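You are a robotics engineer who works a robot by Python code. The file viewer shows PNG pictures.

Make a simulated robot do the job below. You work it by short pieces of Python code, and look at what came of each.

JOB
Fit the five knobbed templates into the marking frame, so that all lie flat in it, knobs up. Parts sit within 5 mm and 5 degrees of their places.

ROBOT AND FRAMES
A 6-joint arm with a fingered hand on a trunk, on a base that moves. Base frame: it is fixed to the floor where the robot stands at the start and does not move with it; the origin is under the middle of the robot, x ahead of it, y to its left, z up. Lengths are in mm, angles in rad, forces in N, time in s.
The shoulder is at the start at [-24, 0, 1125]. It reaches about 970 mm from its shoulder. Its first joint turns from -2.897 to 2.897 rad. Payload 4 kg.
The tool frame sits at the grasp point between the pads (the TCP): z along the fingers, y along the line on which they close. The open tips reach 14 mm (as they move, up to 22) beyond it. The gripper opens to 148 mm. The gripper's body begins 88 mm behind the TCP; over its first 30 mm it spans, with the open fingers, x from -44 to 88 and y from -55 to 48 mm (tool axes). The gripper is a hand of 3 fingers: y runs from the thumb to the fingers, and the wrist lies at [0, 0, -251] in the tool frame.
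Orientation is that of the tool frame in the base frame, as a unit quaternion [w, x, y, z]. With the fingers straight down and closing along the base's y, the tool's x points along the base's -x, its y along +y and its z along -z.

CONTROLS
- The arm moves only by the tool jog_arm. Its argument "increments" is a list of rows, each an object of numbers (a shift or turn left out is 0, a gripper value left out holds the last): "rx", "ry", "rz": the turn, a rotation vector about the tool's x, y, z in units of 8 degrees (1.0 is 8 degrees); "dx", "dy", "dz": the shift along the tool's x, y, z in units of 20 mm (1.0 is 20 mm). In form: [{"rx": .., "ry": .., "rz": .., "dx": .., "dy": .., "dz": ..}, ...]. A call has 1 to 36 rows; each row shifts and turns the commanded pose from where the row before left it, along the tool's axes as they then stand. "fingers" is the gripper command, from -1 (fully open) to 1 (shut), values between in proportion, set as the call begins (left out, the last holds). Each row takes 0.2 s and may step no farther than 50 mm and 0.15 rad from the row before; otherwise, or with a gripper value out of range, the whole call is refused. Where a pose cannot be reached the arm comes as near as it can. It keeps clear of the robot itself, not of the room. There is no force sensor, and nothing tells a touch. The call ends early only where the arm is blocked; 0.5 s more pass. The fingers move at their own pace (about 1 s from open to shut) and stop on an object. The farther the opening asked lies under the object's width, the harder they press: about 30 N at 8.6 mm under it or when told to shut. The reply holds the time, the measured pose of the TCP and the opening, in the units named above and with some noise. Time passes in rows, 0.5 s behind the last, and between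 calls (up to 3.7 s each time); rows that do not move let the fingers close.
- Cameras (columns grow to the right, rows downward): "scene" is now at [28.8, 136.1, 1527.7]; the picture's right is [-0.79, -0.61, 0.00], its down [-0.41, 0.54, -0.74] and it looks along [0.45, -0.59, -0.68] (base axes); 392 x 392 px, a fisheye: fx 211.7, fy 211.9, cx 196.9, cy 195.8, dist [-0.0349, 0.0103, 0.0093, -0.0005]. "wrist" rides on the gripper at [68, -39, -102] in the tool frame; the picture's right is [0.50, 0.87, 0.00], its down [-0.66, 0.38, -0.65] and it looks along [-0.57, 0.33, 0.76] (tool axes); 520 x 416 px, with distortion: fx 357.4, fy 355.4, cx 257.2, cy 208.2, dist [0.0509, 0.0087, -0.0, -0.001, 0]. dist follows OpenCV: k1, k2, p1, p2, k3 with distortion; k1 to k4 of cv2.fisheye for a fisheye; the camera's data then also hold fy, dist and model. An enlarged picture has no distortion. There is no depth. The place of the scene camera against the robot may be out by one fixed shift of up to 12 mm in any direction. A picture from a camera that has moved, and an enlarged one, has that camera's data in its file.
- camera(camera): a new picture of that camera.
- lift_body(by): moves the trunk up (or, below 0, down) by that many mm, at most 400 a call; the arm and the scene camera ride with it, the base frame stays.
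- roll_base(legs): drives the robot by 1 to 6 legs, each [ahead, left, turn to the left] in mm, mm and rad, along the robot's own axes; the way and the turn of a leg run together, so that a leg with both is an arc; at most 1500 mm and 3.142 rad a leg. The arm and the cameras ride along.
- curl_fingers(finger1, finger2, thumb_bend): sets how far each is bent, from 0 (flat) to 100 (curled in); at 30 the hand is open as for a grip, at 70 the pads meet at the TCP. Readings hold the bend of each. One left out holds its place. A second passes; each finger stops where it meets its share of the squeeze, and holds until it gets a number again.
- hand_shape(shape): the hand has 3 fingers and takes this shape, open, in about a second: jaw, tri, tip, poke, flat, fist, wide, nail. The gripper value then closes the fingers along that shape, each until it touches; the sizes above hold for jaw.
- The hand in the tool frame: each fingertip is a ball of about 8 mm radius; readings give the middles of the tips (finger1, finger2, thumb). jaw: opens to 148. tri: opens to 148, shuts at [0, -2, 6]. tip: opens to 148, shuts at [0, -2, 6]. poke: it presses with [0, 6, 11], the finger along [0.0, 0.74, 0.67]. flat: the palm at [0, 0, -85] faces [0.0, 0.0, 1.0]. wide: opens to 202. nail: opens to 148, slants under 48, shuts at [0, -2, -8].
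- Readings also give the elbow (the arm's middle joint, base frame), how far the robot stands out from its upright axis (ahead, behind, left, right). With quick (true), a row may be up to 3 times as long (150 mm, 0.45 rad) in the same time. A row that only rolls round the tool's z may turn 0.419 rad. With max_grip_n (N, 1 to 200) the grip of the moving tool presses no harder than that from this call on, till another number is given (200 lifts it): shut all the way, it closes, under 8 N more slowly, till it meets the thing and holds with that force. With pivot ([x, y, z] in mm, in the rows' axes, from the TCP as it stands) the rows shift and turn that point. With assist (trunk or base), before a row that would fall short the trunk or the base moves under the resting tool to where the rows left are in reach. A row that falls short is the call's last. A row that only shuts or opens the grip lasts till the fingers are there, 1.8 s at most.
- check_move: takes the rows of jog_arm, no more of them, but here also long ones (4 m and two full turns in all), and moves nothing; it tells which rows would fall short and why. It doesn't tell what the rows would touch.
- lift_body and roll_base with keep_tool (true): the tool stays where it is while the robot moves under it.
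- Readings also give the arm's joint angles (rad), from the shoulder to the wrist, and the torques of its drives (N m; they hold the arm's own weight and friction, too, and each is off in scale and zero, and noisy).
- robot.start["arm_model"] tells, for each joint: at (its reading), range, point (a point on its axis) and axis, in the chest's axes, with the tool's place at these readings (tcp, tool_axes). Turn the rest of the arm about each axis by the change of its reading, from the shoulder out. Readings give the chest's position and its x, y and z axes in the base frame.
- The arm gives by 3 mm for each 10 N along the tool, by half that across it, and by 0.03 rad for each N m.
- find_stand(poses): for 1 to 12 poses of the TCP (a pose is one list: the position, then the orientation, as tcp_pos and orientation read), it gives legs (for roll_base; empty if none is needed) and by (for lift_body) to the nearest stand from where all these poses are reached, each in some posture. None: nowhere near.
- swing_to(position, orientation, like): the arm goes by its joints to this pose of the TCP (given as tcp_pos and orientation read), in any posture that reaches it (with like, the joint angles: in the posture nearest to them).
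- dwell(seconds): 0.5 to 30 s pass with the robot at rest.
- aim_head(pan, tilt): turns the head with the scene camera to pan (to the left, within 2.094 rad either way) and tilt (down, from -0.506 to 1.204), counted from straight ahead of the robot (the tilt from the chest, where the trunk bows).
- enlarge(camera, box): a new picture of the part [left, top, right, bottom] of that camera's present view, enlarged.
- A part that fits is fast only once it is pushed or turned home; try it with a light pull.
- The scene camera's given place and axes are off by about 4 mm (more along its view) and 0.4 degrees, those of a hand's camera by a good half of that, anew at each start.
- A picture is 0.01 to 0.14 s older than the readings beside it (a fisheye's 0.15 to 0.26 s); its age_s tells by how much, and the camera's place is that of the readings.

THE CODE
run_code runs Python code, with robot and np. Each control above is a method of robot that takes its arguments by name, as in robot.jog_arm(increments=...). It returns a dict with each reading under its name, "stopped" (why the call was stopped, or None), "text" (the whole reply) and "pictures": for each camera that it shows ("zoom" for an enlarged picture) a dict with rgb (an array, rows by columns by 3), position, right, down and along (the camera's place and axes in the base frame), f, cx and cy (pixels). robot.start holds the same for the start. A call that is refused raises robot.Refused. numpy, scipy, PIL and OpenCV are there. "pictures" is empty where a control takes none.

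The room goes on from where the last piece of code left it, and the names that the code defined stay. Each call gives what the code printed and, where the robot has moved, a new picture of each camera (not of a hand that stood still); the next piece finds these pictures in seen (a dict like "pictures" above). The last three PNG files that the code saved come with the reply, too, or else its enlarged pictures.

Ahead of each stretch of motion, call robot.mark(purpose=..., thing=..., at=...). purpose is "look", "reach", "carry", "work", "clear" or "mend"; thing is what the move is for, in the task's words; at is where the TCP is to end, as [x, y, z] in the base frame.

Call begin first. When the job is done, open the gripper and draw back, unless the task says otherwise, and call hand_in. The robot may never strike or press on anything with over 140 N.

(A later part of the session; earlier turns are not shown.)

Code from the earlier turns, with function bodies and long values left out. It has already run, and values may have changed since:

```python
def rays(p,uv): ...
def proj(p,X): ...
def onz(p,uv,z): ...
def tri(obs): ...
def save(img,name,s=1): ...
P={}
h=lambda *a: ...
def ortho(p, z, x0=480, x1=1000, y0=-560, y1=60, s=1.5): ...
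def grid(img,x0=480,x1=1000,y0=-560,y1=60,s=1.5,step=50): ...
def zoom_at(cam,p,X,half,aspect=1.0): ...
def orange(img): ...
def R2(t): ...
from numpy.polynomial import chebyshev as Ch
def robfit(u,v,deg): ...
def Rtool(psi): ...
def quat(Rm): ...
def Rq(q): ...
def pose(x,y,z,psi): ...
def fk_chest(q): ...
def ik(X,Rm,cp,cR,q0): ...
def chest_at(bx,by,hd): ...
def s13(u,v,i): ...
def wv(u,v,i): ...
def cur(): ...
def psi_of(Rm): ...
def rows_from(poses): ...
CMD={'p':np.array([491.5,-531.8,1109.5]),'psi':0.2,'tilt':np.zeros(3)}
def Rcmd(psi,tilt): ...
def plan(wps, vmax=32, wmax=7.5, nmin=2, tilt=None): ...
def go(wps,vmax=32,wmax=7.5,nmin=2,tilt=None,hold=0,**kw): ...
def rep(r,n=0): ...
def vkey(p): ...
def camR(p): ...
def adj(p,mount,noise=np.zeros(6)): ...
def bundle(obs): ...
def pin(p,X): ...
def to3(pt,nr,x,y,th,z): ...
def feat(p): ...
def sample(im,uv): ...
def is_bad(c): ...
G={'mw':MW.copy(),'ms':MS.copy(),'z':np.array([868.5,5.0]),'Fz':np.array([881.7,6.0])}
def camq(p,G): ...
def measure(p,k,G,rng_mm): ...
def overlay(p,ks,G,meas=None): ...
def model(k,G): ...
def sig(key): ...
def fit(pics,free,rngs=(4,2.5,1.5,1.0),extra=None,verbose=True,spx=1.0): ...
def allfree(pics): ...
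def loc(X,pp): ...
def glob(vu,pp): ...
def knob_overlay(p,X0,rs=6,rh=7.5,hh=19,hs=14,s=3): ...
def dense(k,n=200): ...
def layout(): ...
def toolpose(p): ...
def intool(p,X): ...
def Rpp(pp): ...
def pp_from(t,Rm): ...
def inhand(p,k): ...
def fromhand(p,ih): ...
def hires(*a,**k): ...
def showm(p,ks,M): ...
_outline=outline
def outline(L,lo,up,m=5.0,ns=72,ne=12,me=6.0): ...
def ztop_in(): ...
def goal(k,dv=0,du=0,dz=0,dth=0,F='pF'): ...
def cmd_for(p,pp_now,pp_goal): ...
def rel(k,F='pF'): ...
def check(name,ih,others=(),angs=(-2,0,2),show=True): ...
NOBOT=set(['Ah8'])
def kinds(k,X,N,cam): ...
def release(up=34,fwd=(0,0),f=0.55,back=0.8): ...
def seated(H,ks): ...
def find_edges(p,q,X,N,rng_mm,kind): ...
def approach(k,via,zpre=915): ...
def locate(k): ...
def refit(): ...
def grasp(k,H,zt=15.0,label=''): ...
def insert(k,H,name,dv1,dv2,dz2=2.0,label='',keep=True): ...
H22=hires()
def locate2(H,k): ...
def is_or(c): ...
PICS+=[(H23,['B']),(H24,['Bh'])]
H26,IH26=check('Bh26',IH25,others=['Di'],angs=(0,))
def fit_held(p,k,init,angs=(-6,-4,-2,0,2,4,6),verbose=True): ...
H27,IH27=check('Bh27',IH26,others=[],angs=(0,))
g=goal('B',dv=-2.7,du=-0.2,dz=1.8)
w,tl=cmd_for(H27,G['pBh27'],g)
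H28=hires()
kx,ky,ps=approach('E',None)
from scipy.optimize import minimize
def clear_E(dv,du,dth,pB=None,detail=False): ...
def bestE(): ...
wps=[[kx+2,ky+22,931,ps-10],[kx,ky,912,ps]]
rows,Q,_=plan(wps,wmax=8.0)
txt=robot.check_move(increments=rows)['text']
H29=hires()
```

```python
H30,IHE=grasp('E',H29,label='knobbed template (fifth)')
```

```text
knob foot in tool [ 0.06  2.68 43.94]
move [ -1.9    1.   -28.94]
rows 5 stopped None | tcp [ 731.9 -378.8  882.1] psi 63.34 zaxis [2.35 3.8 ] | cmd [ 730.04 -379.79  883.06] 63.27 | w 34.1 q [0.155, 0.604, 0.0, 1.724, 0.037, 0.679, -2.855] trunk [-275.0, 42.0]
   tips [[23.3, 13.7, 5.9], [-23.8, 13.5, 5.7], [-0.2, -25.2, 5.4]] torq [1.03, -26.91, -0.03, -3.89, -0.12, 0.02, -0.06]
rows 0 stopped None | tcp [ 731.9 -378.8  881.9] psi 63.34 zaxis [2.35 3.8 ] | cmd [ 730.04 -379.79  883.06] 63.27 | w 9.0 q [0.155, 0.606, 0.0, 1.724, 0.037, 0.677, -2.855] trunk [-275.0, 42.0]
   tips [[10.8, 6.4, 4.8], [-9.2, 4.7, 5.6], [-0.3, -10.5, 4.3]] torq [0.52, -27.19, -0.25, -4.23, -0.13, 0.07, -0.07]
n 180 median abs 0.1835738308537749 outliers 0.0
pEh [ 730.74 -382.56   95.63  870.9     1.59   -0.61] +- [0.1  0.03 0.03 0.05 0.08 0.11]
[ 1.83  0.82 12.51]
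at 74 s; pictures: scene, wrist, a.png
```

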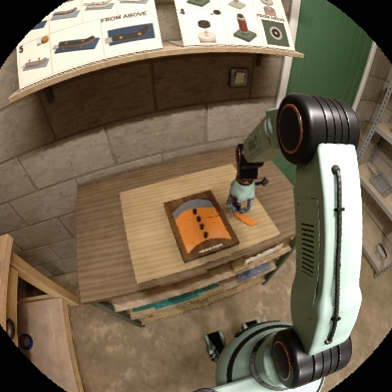

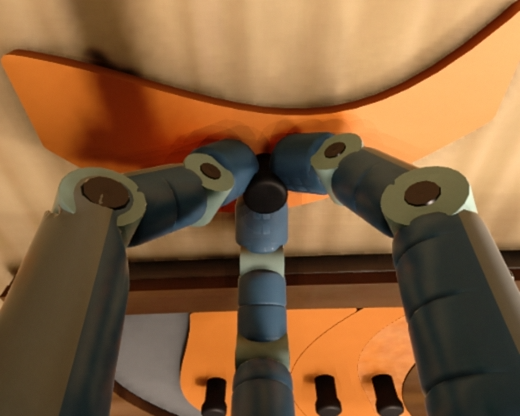

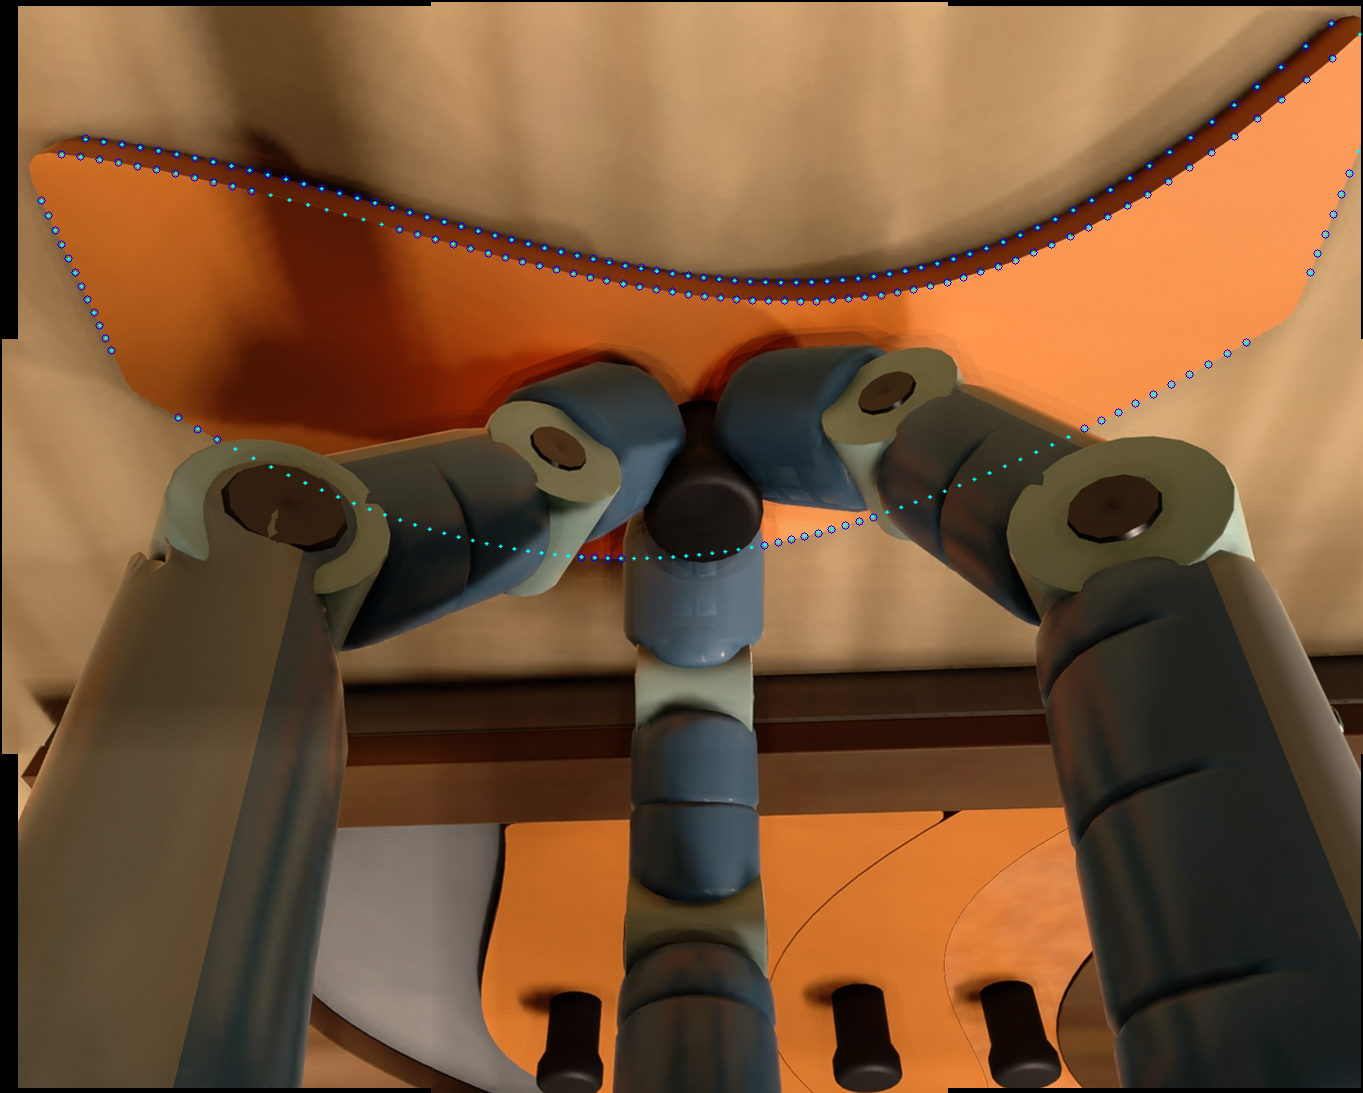

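```python
PICS+=[(H29,['E']),(H30,['Eh']),(H28,['F','Bi']),(H26,['F','Bh26']),(H22,['F'])]
refit();VN=layout();IHE=inhand(H30,'Eh');seated(H28,['Di','Bi']);bE=bestE()
w,tl=cmd_for(H30,G['pEh'],goal('E',dv=bE[0],du=bE[1]+0.4,dth=np.radians(bE[2]),dz=10.0));print(w,np.degrees(tl))
c=CMD['p'].copy();ps=CMD['psi']
wps=[[c[0],c[1],c[2]+22,ps-1],[c[0]+12,c[1]+25,929,ps-16],[w[0]-2,w[1]-22,927,w[3]+6],[w[0],w[1]-1,913,w[3]],w]
rows,Q,_=plan(wps,vmax=22,wmax=7.5,tilt=tl);txt=robot.check_move(increments=rows)['text'];print(len(rows),txt)
assert txt.startswith('every row')
robot.mark(purpose='carry',thing='knobbed template (fifth)',at=[float(a) for a in w[:3]])
r=go(wps,vmax=22,wmax=7.5,tilt=tl)
H31,IH31=check('Eh31',IHE,others=['Bi'],angs=(-4,-2,0,2,4))
```

```text
mw [-1.26  0.95 -0.42  1.82 -1.9   2.22]
z [868.04   5.9 ]
Fz [881.     6.73]
pF [ 694.53 -222.97    0.11]
sA [159.37 -26.41  -0.02 -14.2   -0.01  -0.     5.48  -5.41 -10.56   4.68  -0.03]
sC [159.27 -29.97  -5.5  -10.39   4.6    0.01  10.39   6.76 -14.37   0.92  -0.  ]
sD [159.33 -24.58   6.61 -14.16   0.92   0.     4.23   6.29  -7.63  -3.73  -0.01]
sB [159.25 -31.69   6.21  -7.56  -3.69   0.01  10.78  -0.56 -13.37  -4.69  -0.  ]
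sE [159.3  -34.29  -0.24 -13.23  -4.57   0.02   6.02  -3.57 -17.17   1.4   -0.  ]
sF [160.88 -78.21  -0.06 -14.22  -0.01   0.03 110.71  -3.68 -17.04   1.35  -0.  ]
A mismatch -0.04 0.04
C mismatch 0.04 0.1
D mismatch 0.15 0.15
B mismatch 0.1 0.08
E mismatch -0.25 0.18
slack 4.836345882733197 0.09774809121885181
Di dv -2.06 du -0.77 dth -0.24
Bi dv -1.55 du 0.76 dth 1.05
   F n 141 med 0.11;   Di n 63 med 0.12;   Bi n 117 med 0.15; view [ 0.14 -0.73  0.12 -1.9  -0.97  0.51]
best [-0.11  0.02  0.04] [0.78 0.78 0.78 0.78]
[ 796.96 -210.78  901.95  -25.9 ] [0.46 1.57 0.  ]
16 every row is in reach
fingertips at the last pose, as now bent (base frame): [[789.0, -201.0, 897.0], [807.0, -210.0, 896.0], [792.0, -220.0, 896.0]]
rows 16 stopped None | tcp [ 796.7 -212.5  901.5] psi -25.54 zaxis [-29.26   6.63] | cmd [ 796.96 -210.78  901.95] -25.9 | w 9.1 q [-0.147, 0.731, 0.0, 1.389, -0.009, 0.918, -0.97] trunk [-275.0, 42.0]
   tips [[10.8, 6.4, 4.8], [-9.4, 6.0, 5.5], [-0.3, -10.5, 4.3]] torq [0.58, -29.92, 0.11, -4.7, -0.09, 0.14, -0.06]
   F n 20 med 0.28;   Bi n 73 med 0.14;   Eh31 n 181 med 0.50; view [ 0.55 -0.51 -0.47 -0.32  0.48 -2.1 ]
Eh31 dv -2.18 du 1.04 dth 0.76 dz 9.41 | roll(v) -0.20 pitch(u) 1.14 | underside over rim 2.2..3.8
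   in hand [ 1.7   0.63 12.07] turned [ 0.96  0.59 -0.48]
at 78 s; pictures: scene, wrist, a.png
```

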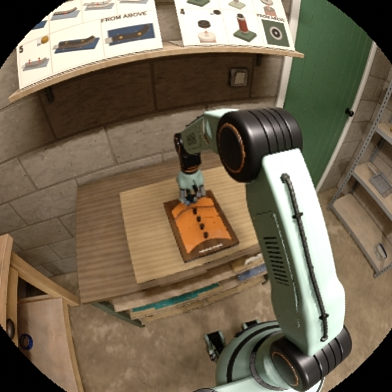

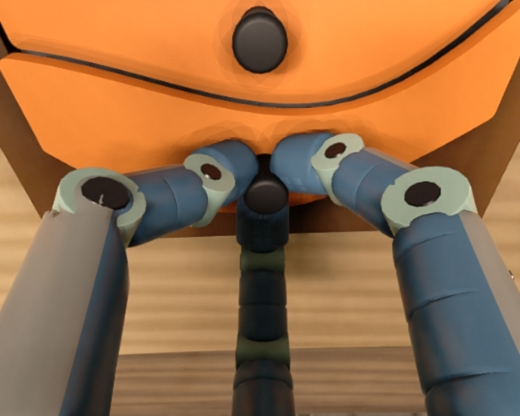

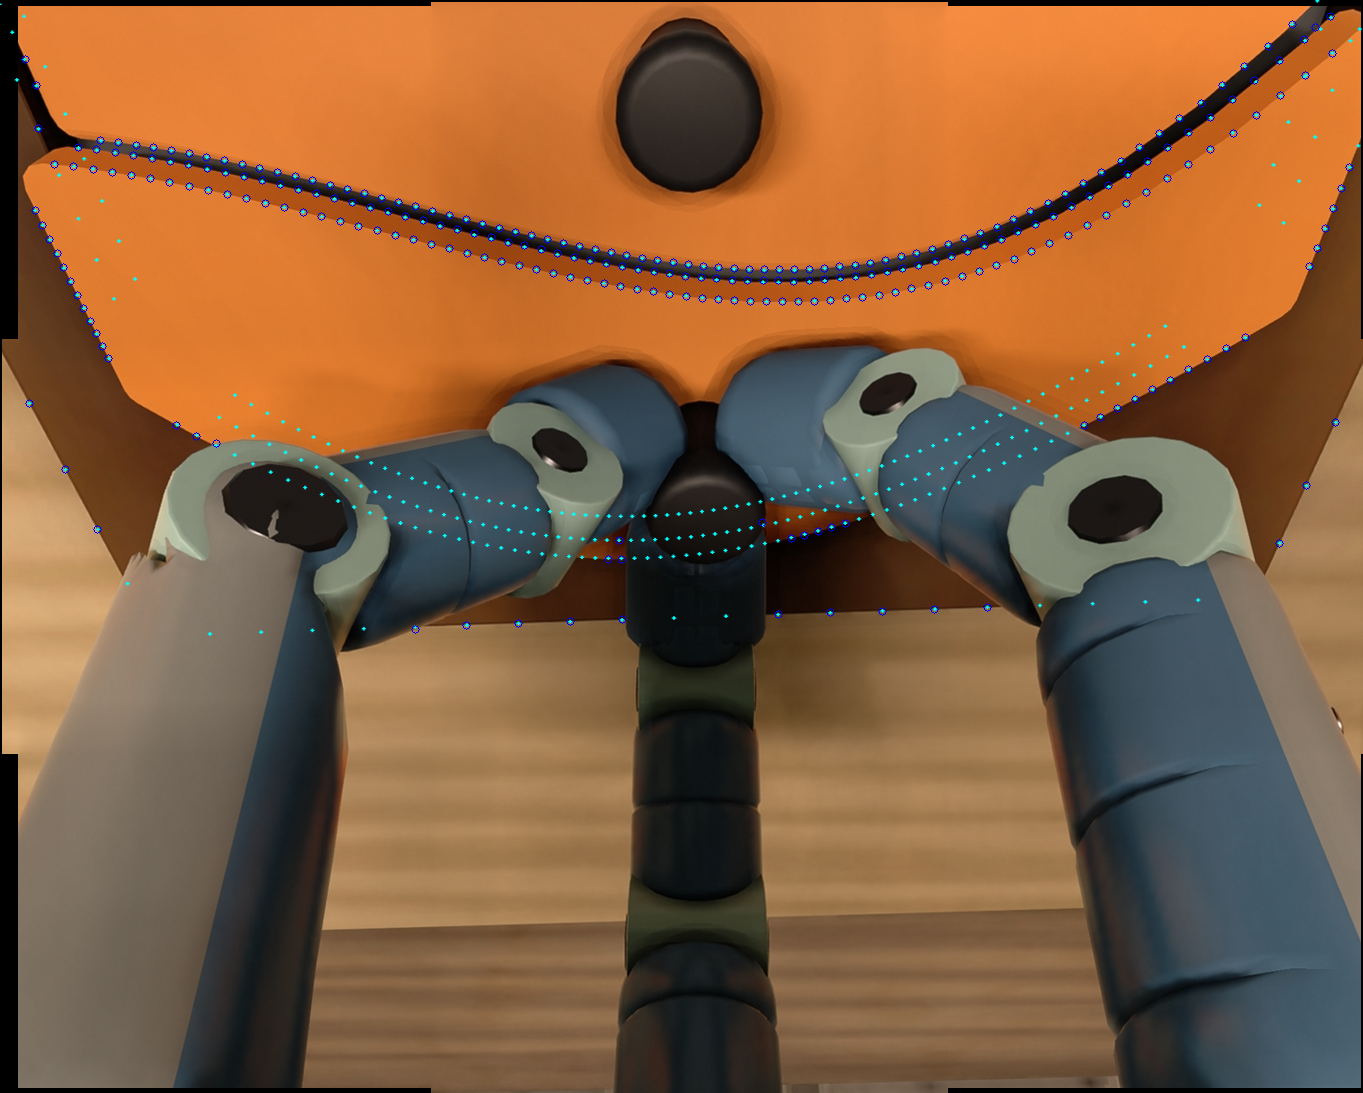

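```python
g=goal('E',dv=-0.3,du=0.0,dth=np.radians(0.1),dz=7.9)
w,tl=cmd_for(H31,G['pEh31'],g);print(w,np.degrees(tl))
robot.mark(purpose='carry',thing='knobbed template (fifth)',at=[float(a) for a in w[:3]])
r=go([w],tilt=tl,nmin=2)
H32,IH32=check('Eh32',IH31,others=['Bi'],angs=(0,))
def clr(name):
    pp=G['p'+name];vu=loc(pp[:2],G['pF']);print('clearance near, far, left, right',clear_E(vu[0]-VN['E'],vu[1],np.degrees(pp[2]-G['pF'][2]),detail=True))
clr('Eh32')
```

```text
[ 798.69 -211.68  900.46  -26.55] [0.8  0.45 0.  ]
rows 2 stopped None | tcp [ 797.4 -211.5  900.2] psi -26.46 zaxis [-9.39 12.47] | cmd [ 798.69 -211.68  900.46] -26.55 | w 9.1 q [-0.145, 0.726, 0.0, 1.405, -0.007, 0.888, -0.958] trunk [-275.0, 42.0]
   tips [[10.8, 6.4, 4.8], [-9.4, 6.0, 5.5], [-0.3, -10.5, 4.3]] torq [0.25, -29.47, 0.11, -4.7, -0.13, 0.14, 0.02]
   F n 15 med 0.32;   Bi n 70 med 0.10;   Eh32 n 180 med 0.50; view [ 0.42 -0.06 -0.92  0.79 -2.1   0.44]
Eh32 dv -0.01 du 0.46 dth -0.13 dz 7.76 | roll(v) -0.03 pitch(u) 0.24 | underside over rim 0.9..1.2
   in hand [ 1.73  0.63 12.08] turned [ 0.05  0.07 -0.06]
clearance near, far, left, right [0.58 0.23 0.21 1.28]
at 78 s; pictures: scene, wrist, a.png
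```

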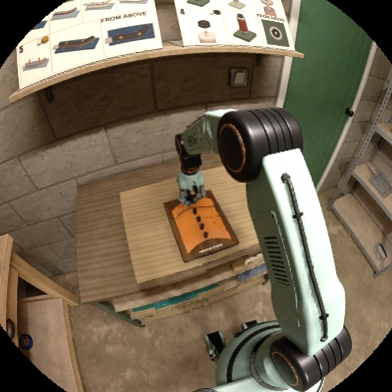

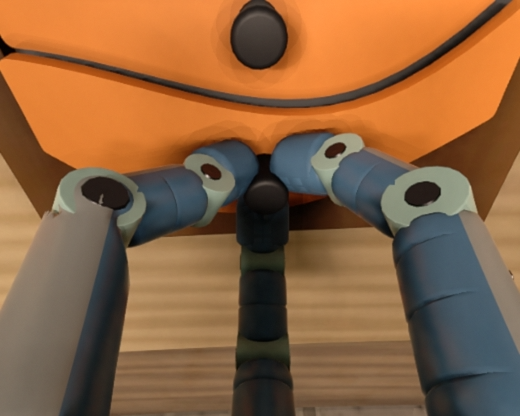

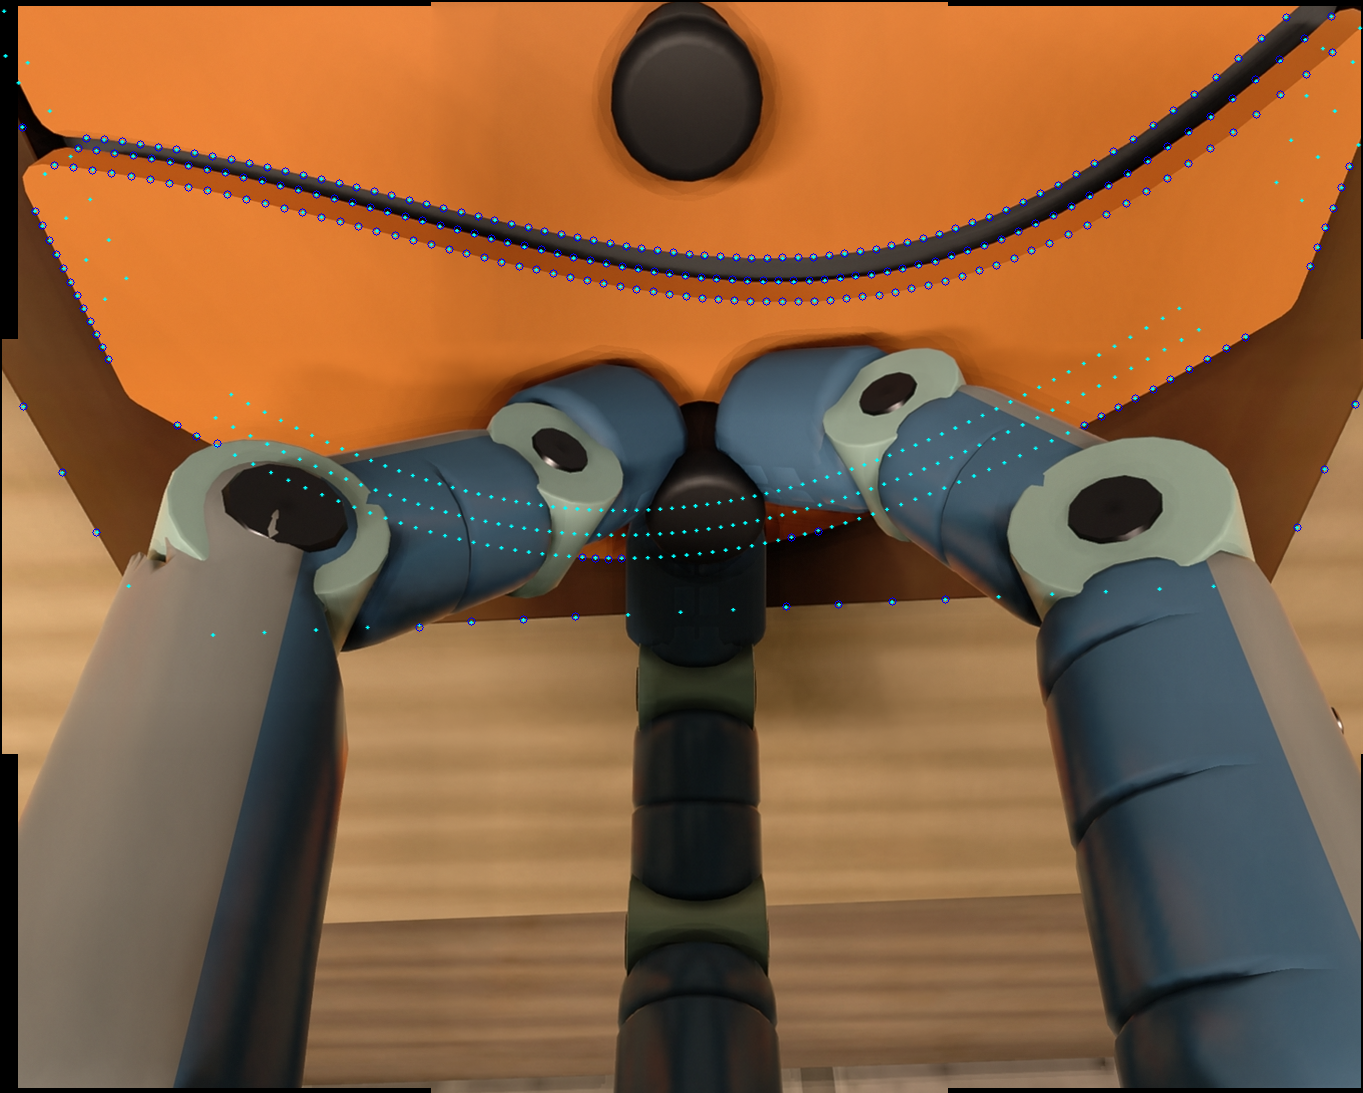

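```python
now=G['pEh32']
g1=goal('E',dv=-0.3,du=0.05,dth=np.radians(0.15),dz=7.2);g2=goal('E',dv=-0.4,du=0.05,dth=np.radians(0.15),dz=2.2);g1[4:]=now[4:];g2[4:]=now[4:]
w1,tl=cmd_for(H32,now,g1);w2,tl=cmd_for(H32,now,g2);print(w1,w2)
robot.mark(purpose='carry',thing='knobbed template (fifth)',at=[float(a) for a in w2[:3]])
r=go([w1,w2],tilt=tl,vmax=1.8)
NOBOT.add('Eh33')
H33,IH33=check('Eh33',IH32,others=['Bi'],angs=(0,));clr('Eh33')
```

```text
[ 798.46 -212.11  899.9   -26.27] [ 798.36 -212.12  894.9   -26.27]
rows 5 stopped None | tcp [ 798.8 -212.1  894.8] psi -26.02 zaxis [-11.39  12.9 ] | cmd [ 798.36 -212.12  894.9 ] -26.27 | w 8.9 q [-0.145, 0.733, 0.0, 1.408, -0.007, 0.876, -0.967] trunk [-275.0, 42.0]
   tips [[10.8, 6.4, 4.8], [-9.4, 6.0, 5.5], [-0.3, -10.5, 4.3]] torq [0.32, -30.63, 0.07, -4.86, -0.08, 0.13, -0.06]
   F n 24 med 0.26;   Bi n 71 med 0.15;   Eh33 n 108 med 0.10; view [-0.29 -0.78 -0.61 -1.55 -1.89 -1.  ]
Eh33 dv -0.43 du 0.43 dth -0.10 dz 2.06 | roll(v) 0.03 pitch(u) 0.21 | underside over rim -4.8..-4.5
   in hand [ 1.7   0.82 11.98] turned [-0.06  0.09  0.45]
clearance near, far, left, right [0.21 0.62 0.27 1.24]
at 79 s; pictures: scene, wrist, a.png
```

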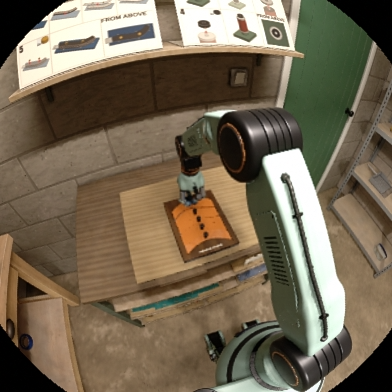

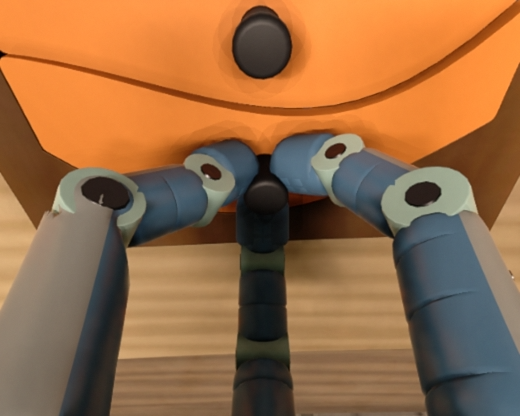

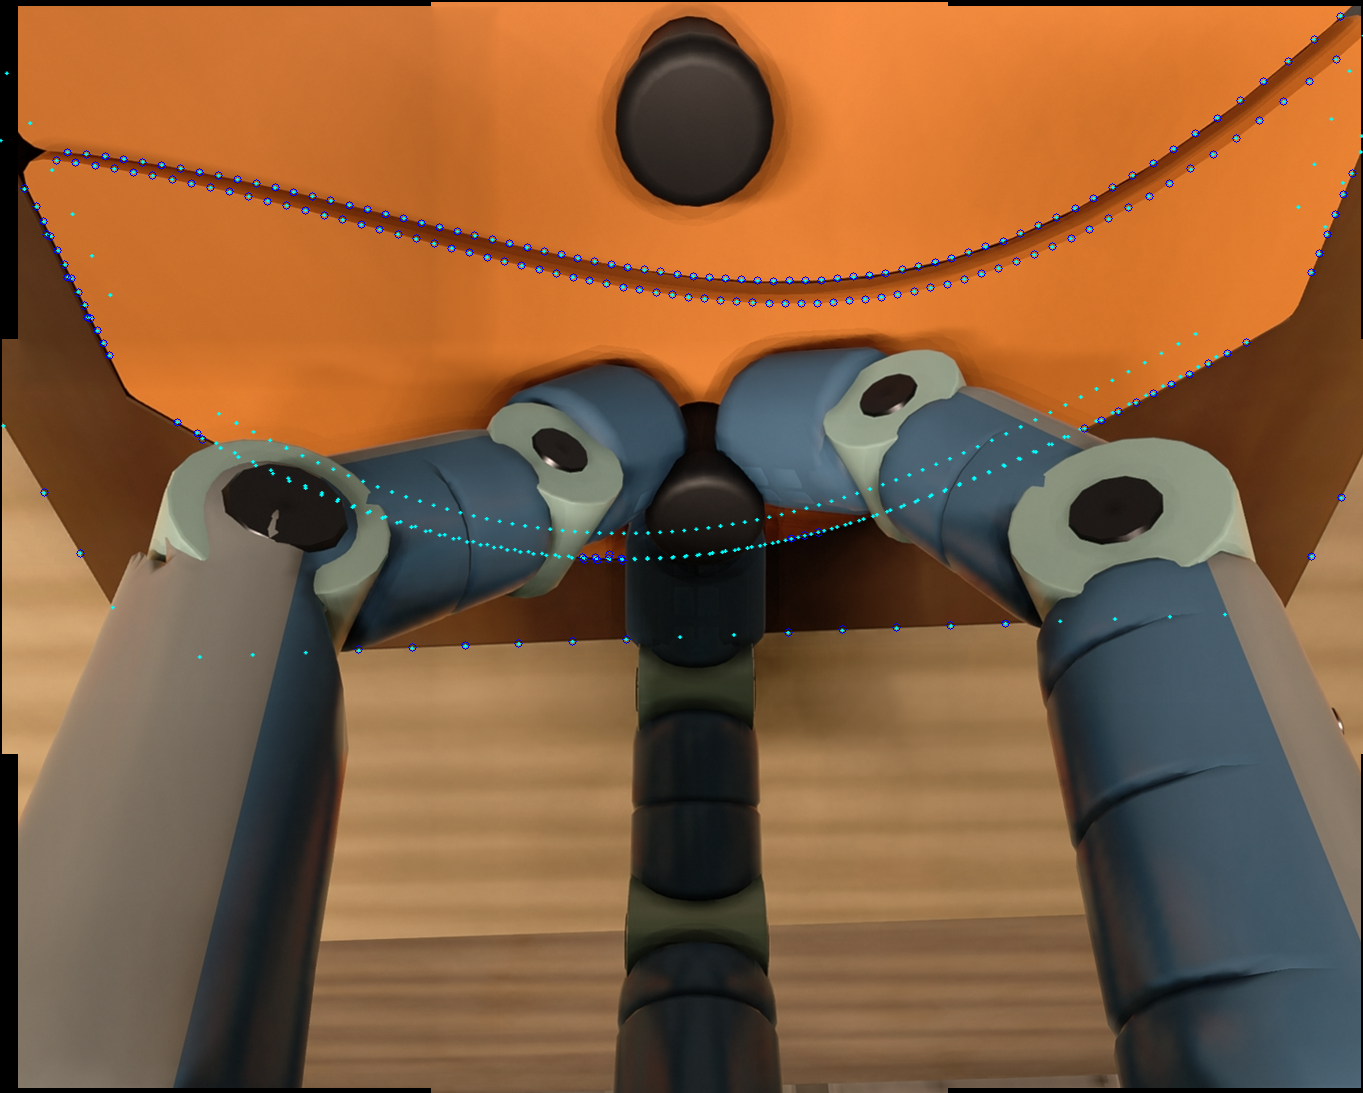

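```python
robot.mark(purpose='clear',thing='knobbed template (fifth)',at=[float(CMD['p'][0]),float(CMD['p'][1]),float(CMD['p'][2]+38)])
release(up=37,fwd=(-2,0),back=0.0)
G['pEi']=goal('E',dv=-.4,du=.3)[:3]
H34=hires();seated(H34,['Bi','Ei'])
```

```text
rows 7 stopped None | tcp [ 795.6 -211.9  934.1] psi -26.02 zaxis [-3.45  2.85] | cmd [ 796.36 -212.12  933.4 ] -26.27 | w 32.8 q [-0.15, 0.667, 0.0, 1.412, -0.023, 0.934, -0.951] trunk [-275.0, 42.0]
   tips [[21.5, 12.3, 5.8], [-20.6, 11.7, 6.2], [0.1, -25.1, 6.0]] torq [0.45, -29.96, 0.09, -5.28, -0.13, 0.24, -0.01]
Bi dv -1.57 du 0.78 dth 1.12
Ei dv -0.76 du 0.19 dth 0.05
   F n 68 med 0.16;   Bi n 69 med 0.16;   Ei n 130 med 0.19; view [-0.32  0.27  0.02  0.93 -0.42  0.02]
at 81 s; pictures: scene, wrist, a.png
```

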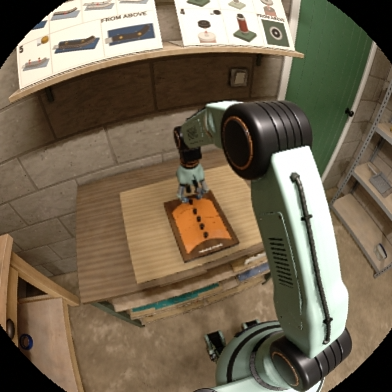

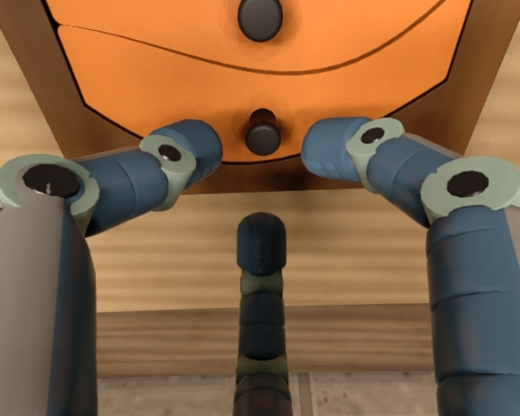

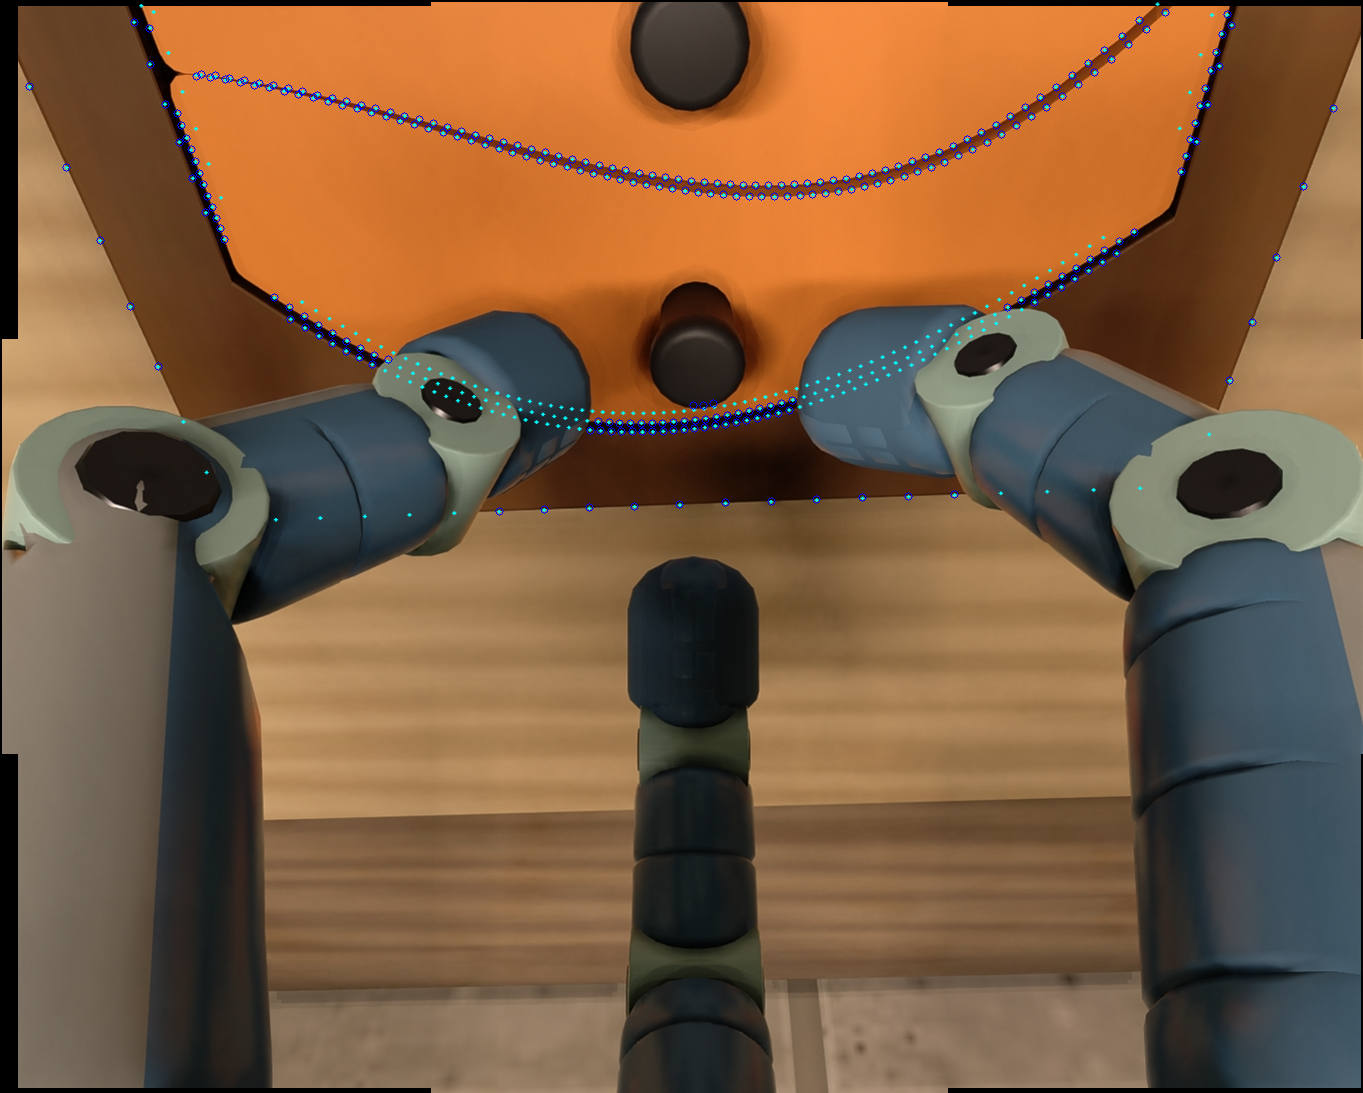

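```python
c=CMD['p'].copy();ps=CMD['psi']
robot.mark(purpose='clear',thing='marking frame with all five templates',at=[625,-232,1020])
r=go([[c[0]-20,c[1]-2,975,ps],[625,-232,1020,ps]],fingers=-1,max_grip_n=200)
H35=hires();camq(H35,G)
ks=['Ai','Ci','Di','Bi','Ei']
G['pAi']=goal('A',dv=-.85,du=-.3)[:3];G['pCi']=goal('C',dv=-1.5)[:3];G['pDi']=goal('D',dv=-2.05,du=-.7,dth=-.004)[:3]
fit([(H35,['F'])],[vkey(H35)],rngs=(3,2,1.5,1),verbose=False)
M=fit([(H35,['F']+ks)],[vkey(H35)],rngs=(1,.6),verbose=True)
for k in ks:
    fit([(H35,[k])],['p'+k],rngs=(.6,.5),verbose=False);rel(k)
    kk=k[0]+'f';NOBOT.add(kk);G['p'+kk]=np.r_[G['p'+k],ztop_in(),0,0];fit([(H35,[kk])],['p'+kk],rngs=(.5,),verbose=False);rel(kk)
save(H35['rgb'],'a.png')
zs=zoom_at('scene',P['s3'],[705,-220,880],42);save(zs['rgb'],'b.png',2)
```

```text
rows 9 stopped None | tcp [ 625.3 -233.9 1018.5] psi -26.02 zaxis [-1.5  2.4] | cmd [ 625. -232. 1020.] -26.27 | w 147.4 q [-0.169, 0.15, 0.0, 2.03, -0.026, 0.833, -0.929] trunk [-275.0, 42.0]
   tips [[69.9, 41.1, 6.4], [-71.3, 41.1, 5.3], [0.0, -82.7, 5.8]] torq [0.9, -17.6, -0.06, -4.67, -0.08, 0.23, -0.1]
n 886 median abs 0.3334835333273378 outliers 0.004514672686230248
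[ 547.1 -239.3 1121.5] [-0.82  0.15 -0.41  0.12 -1.94  1.51] +- [0.09 0.22 0.11 0.73 0.41 0.3 ]
Ai dv -0.77 du -0.17 dth 0.02
Af dv -0.78 du -0.98 dth 0.36 dz 0.10 | roll(v) 2.07 pitch(u) -0.15 | underside over rim -9.6..-3.8
Ci dv -1.55 du -0.08 dth 0.07
Cf dv -1.51 du -0.05 dth 0.22 dz -0.48 | roll(v) 0.16 pitch(u) 1.17 | underside over rim -7.7..-6.2
Di dv -1.99 du -0.62 dth -0.23
Df dv -1.97 du -0.42 dth -0.62 dz -0.19 | roll(v) -0.76 pitch(u) 0.78 | underside over rim -7.9..-5.3
Bi dv -1.63 du 0.64 dth 0.89
Bf dv -1.86 du 0.58 dth 0.95 dz 0.20 | roll(v) 0.13 pitch(u) 0.36 | underside over rim -6.7..-6.1
Ei dv -0.71 du 0.29 dth 0.16
Ef dv -1.31 du 0.27 dth 0.28 dz 0.59 | roll(v) 0.13 pitch(u) -0.18 | underside over rim -6.4..-6.0
at 83 s; pictures: scene, wrist, a.png, b.png
```

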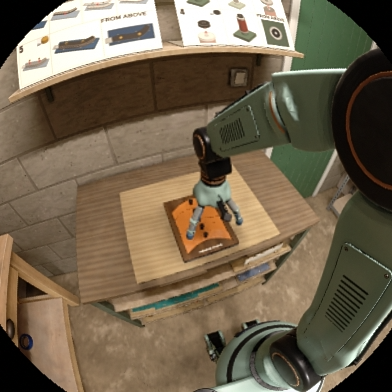

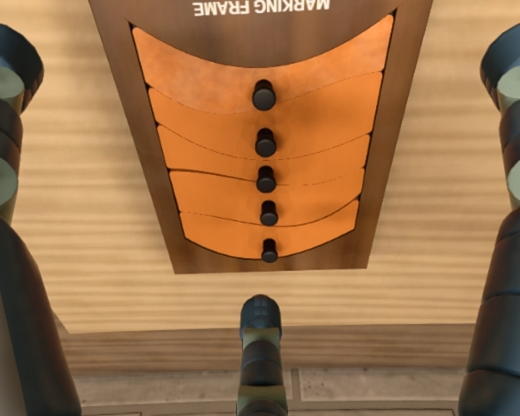

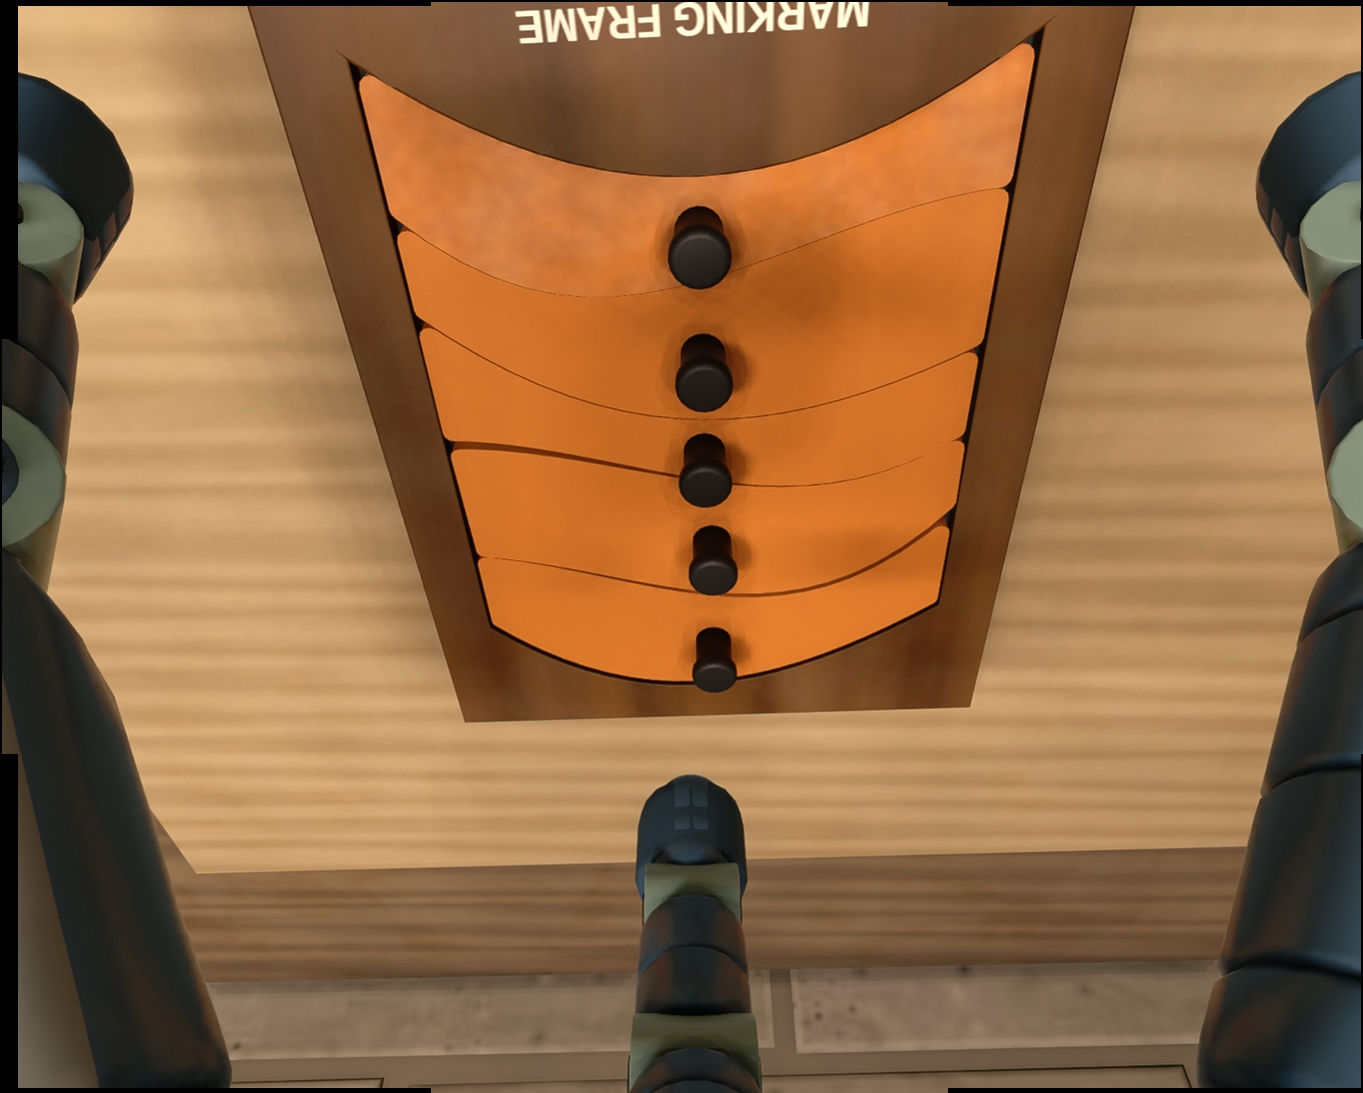

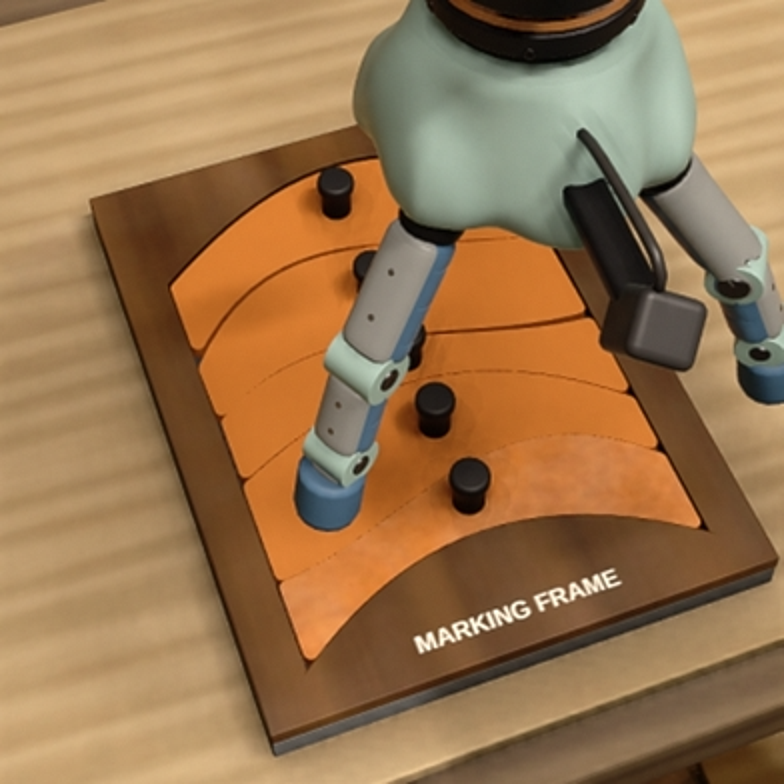

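Request:
hand_in()

```text
Handed in.
```

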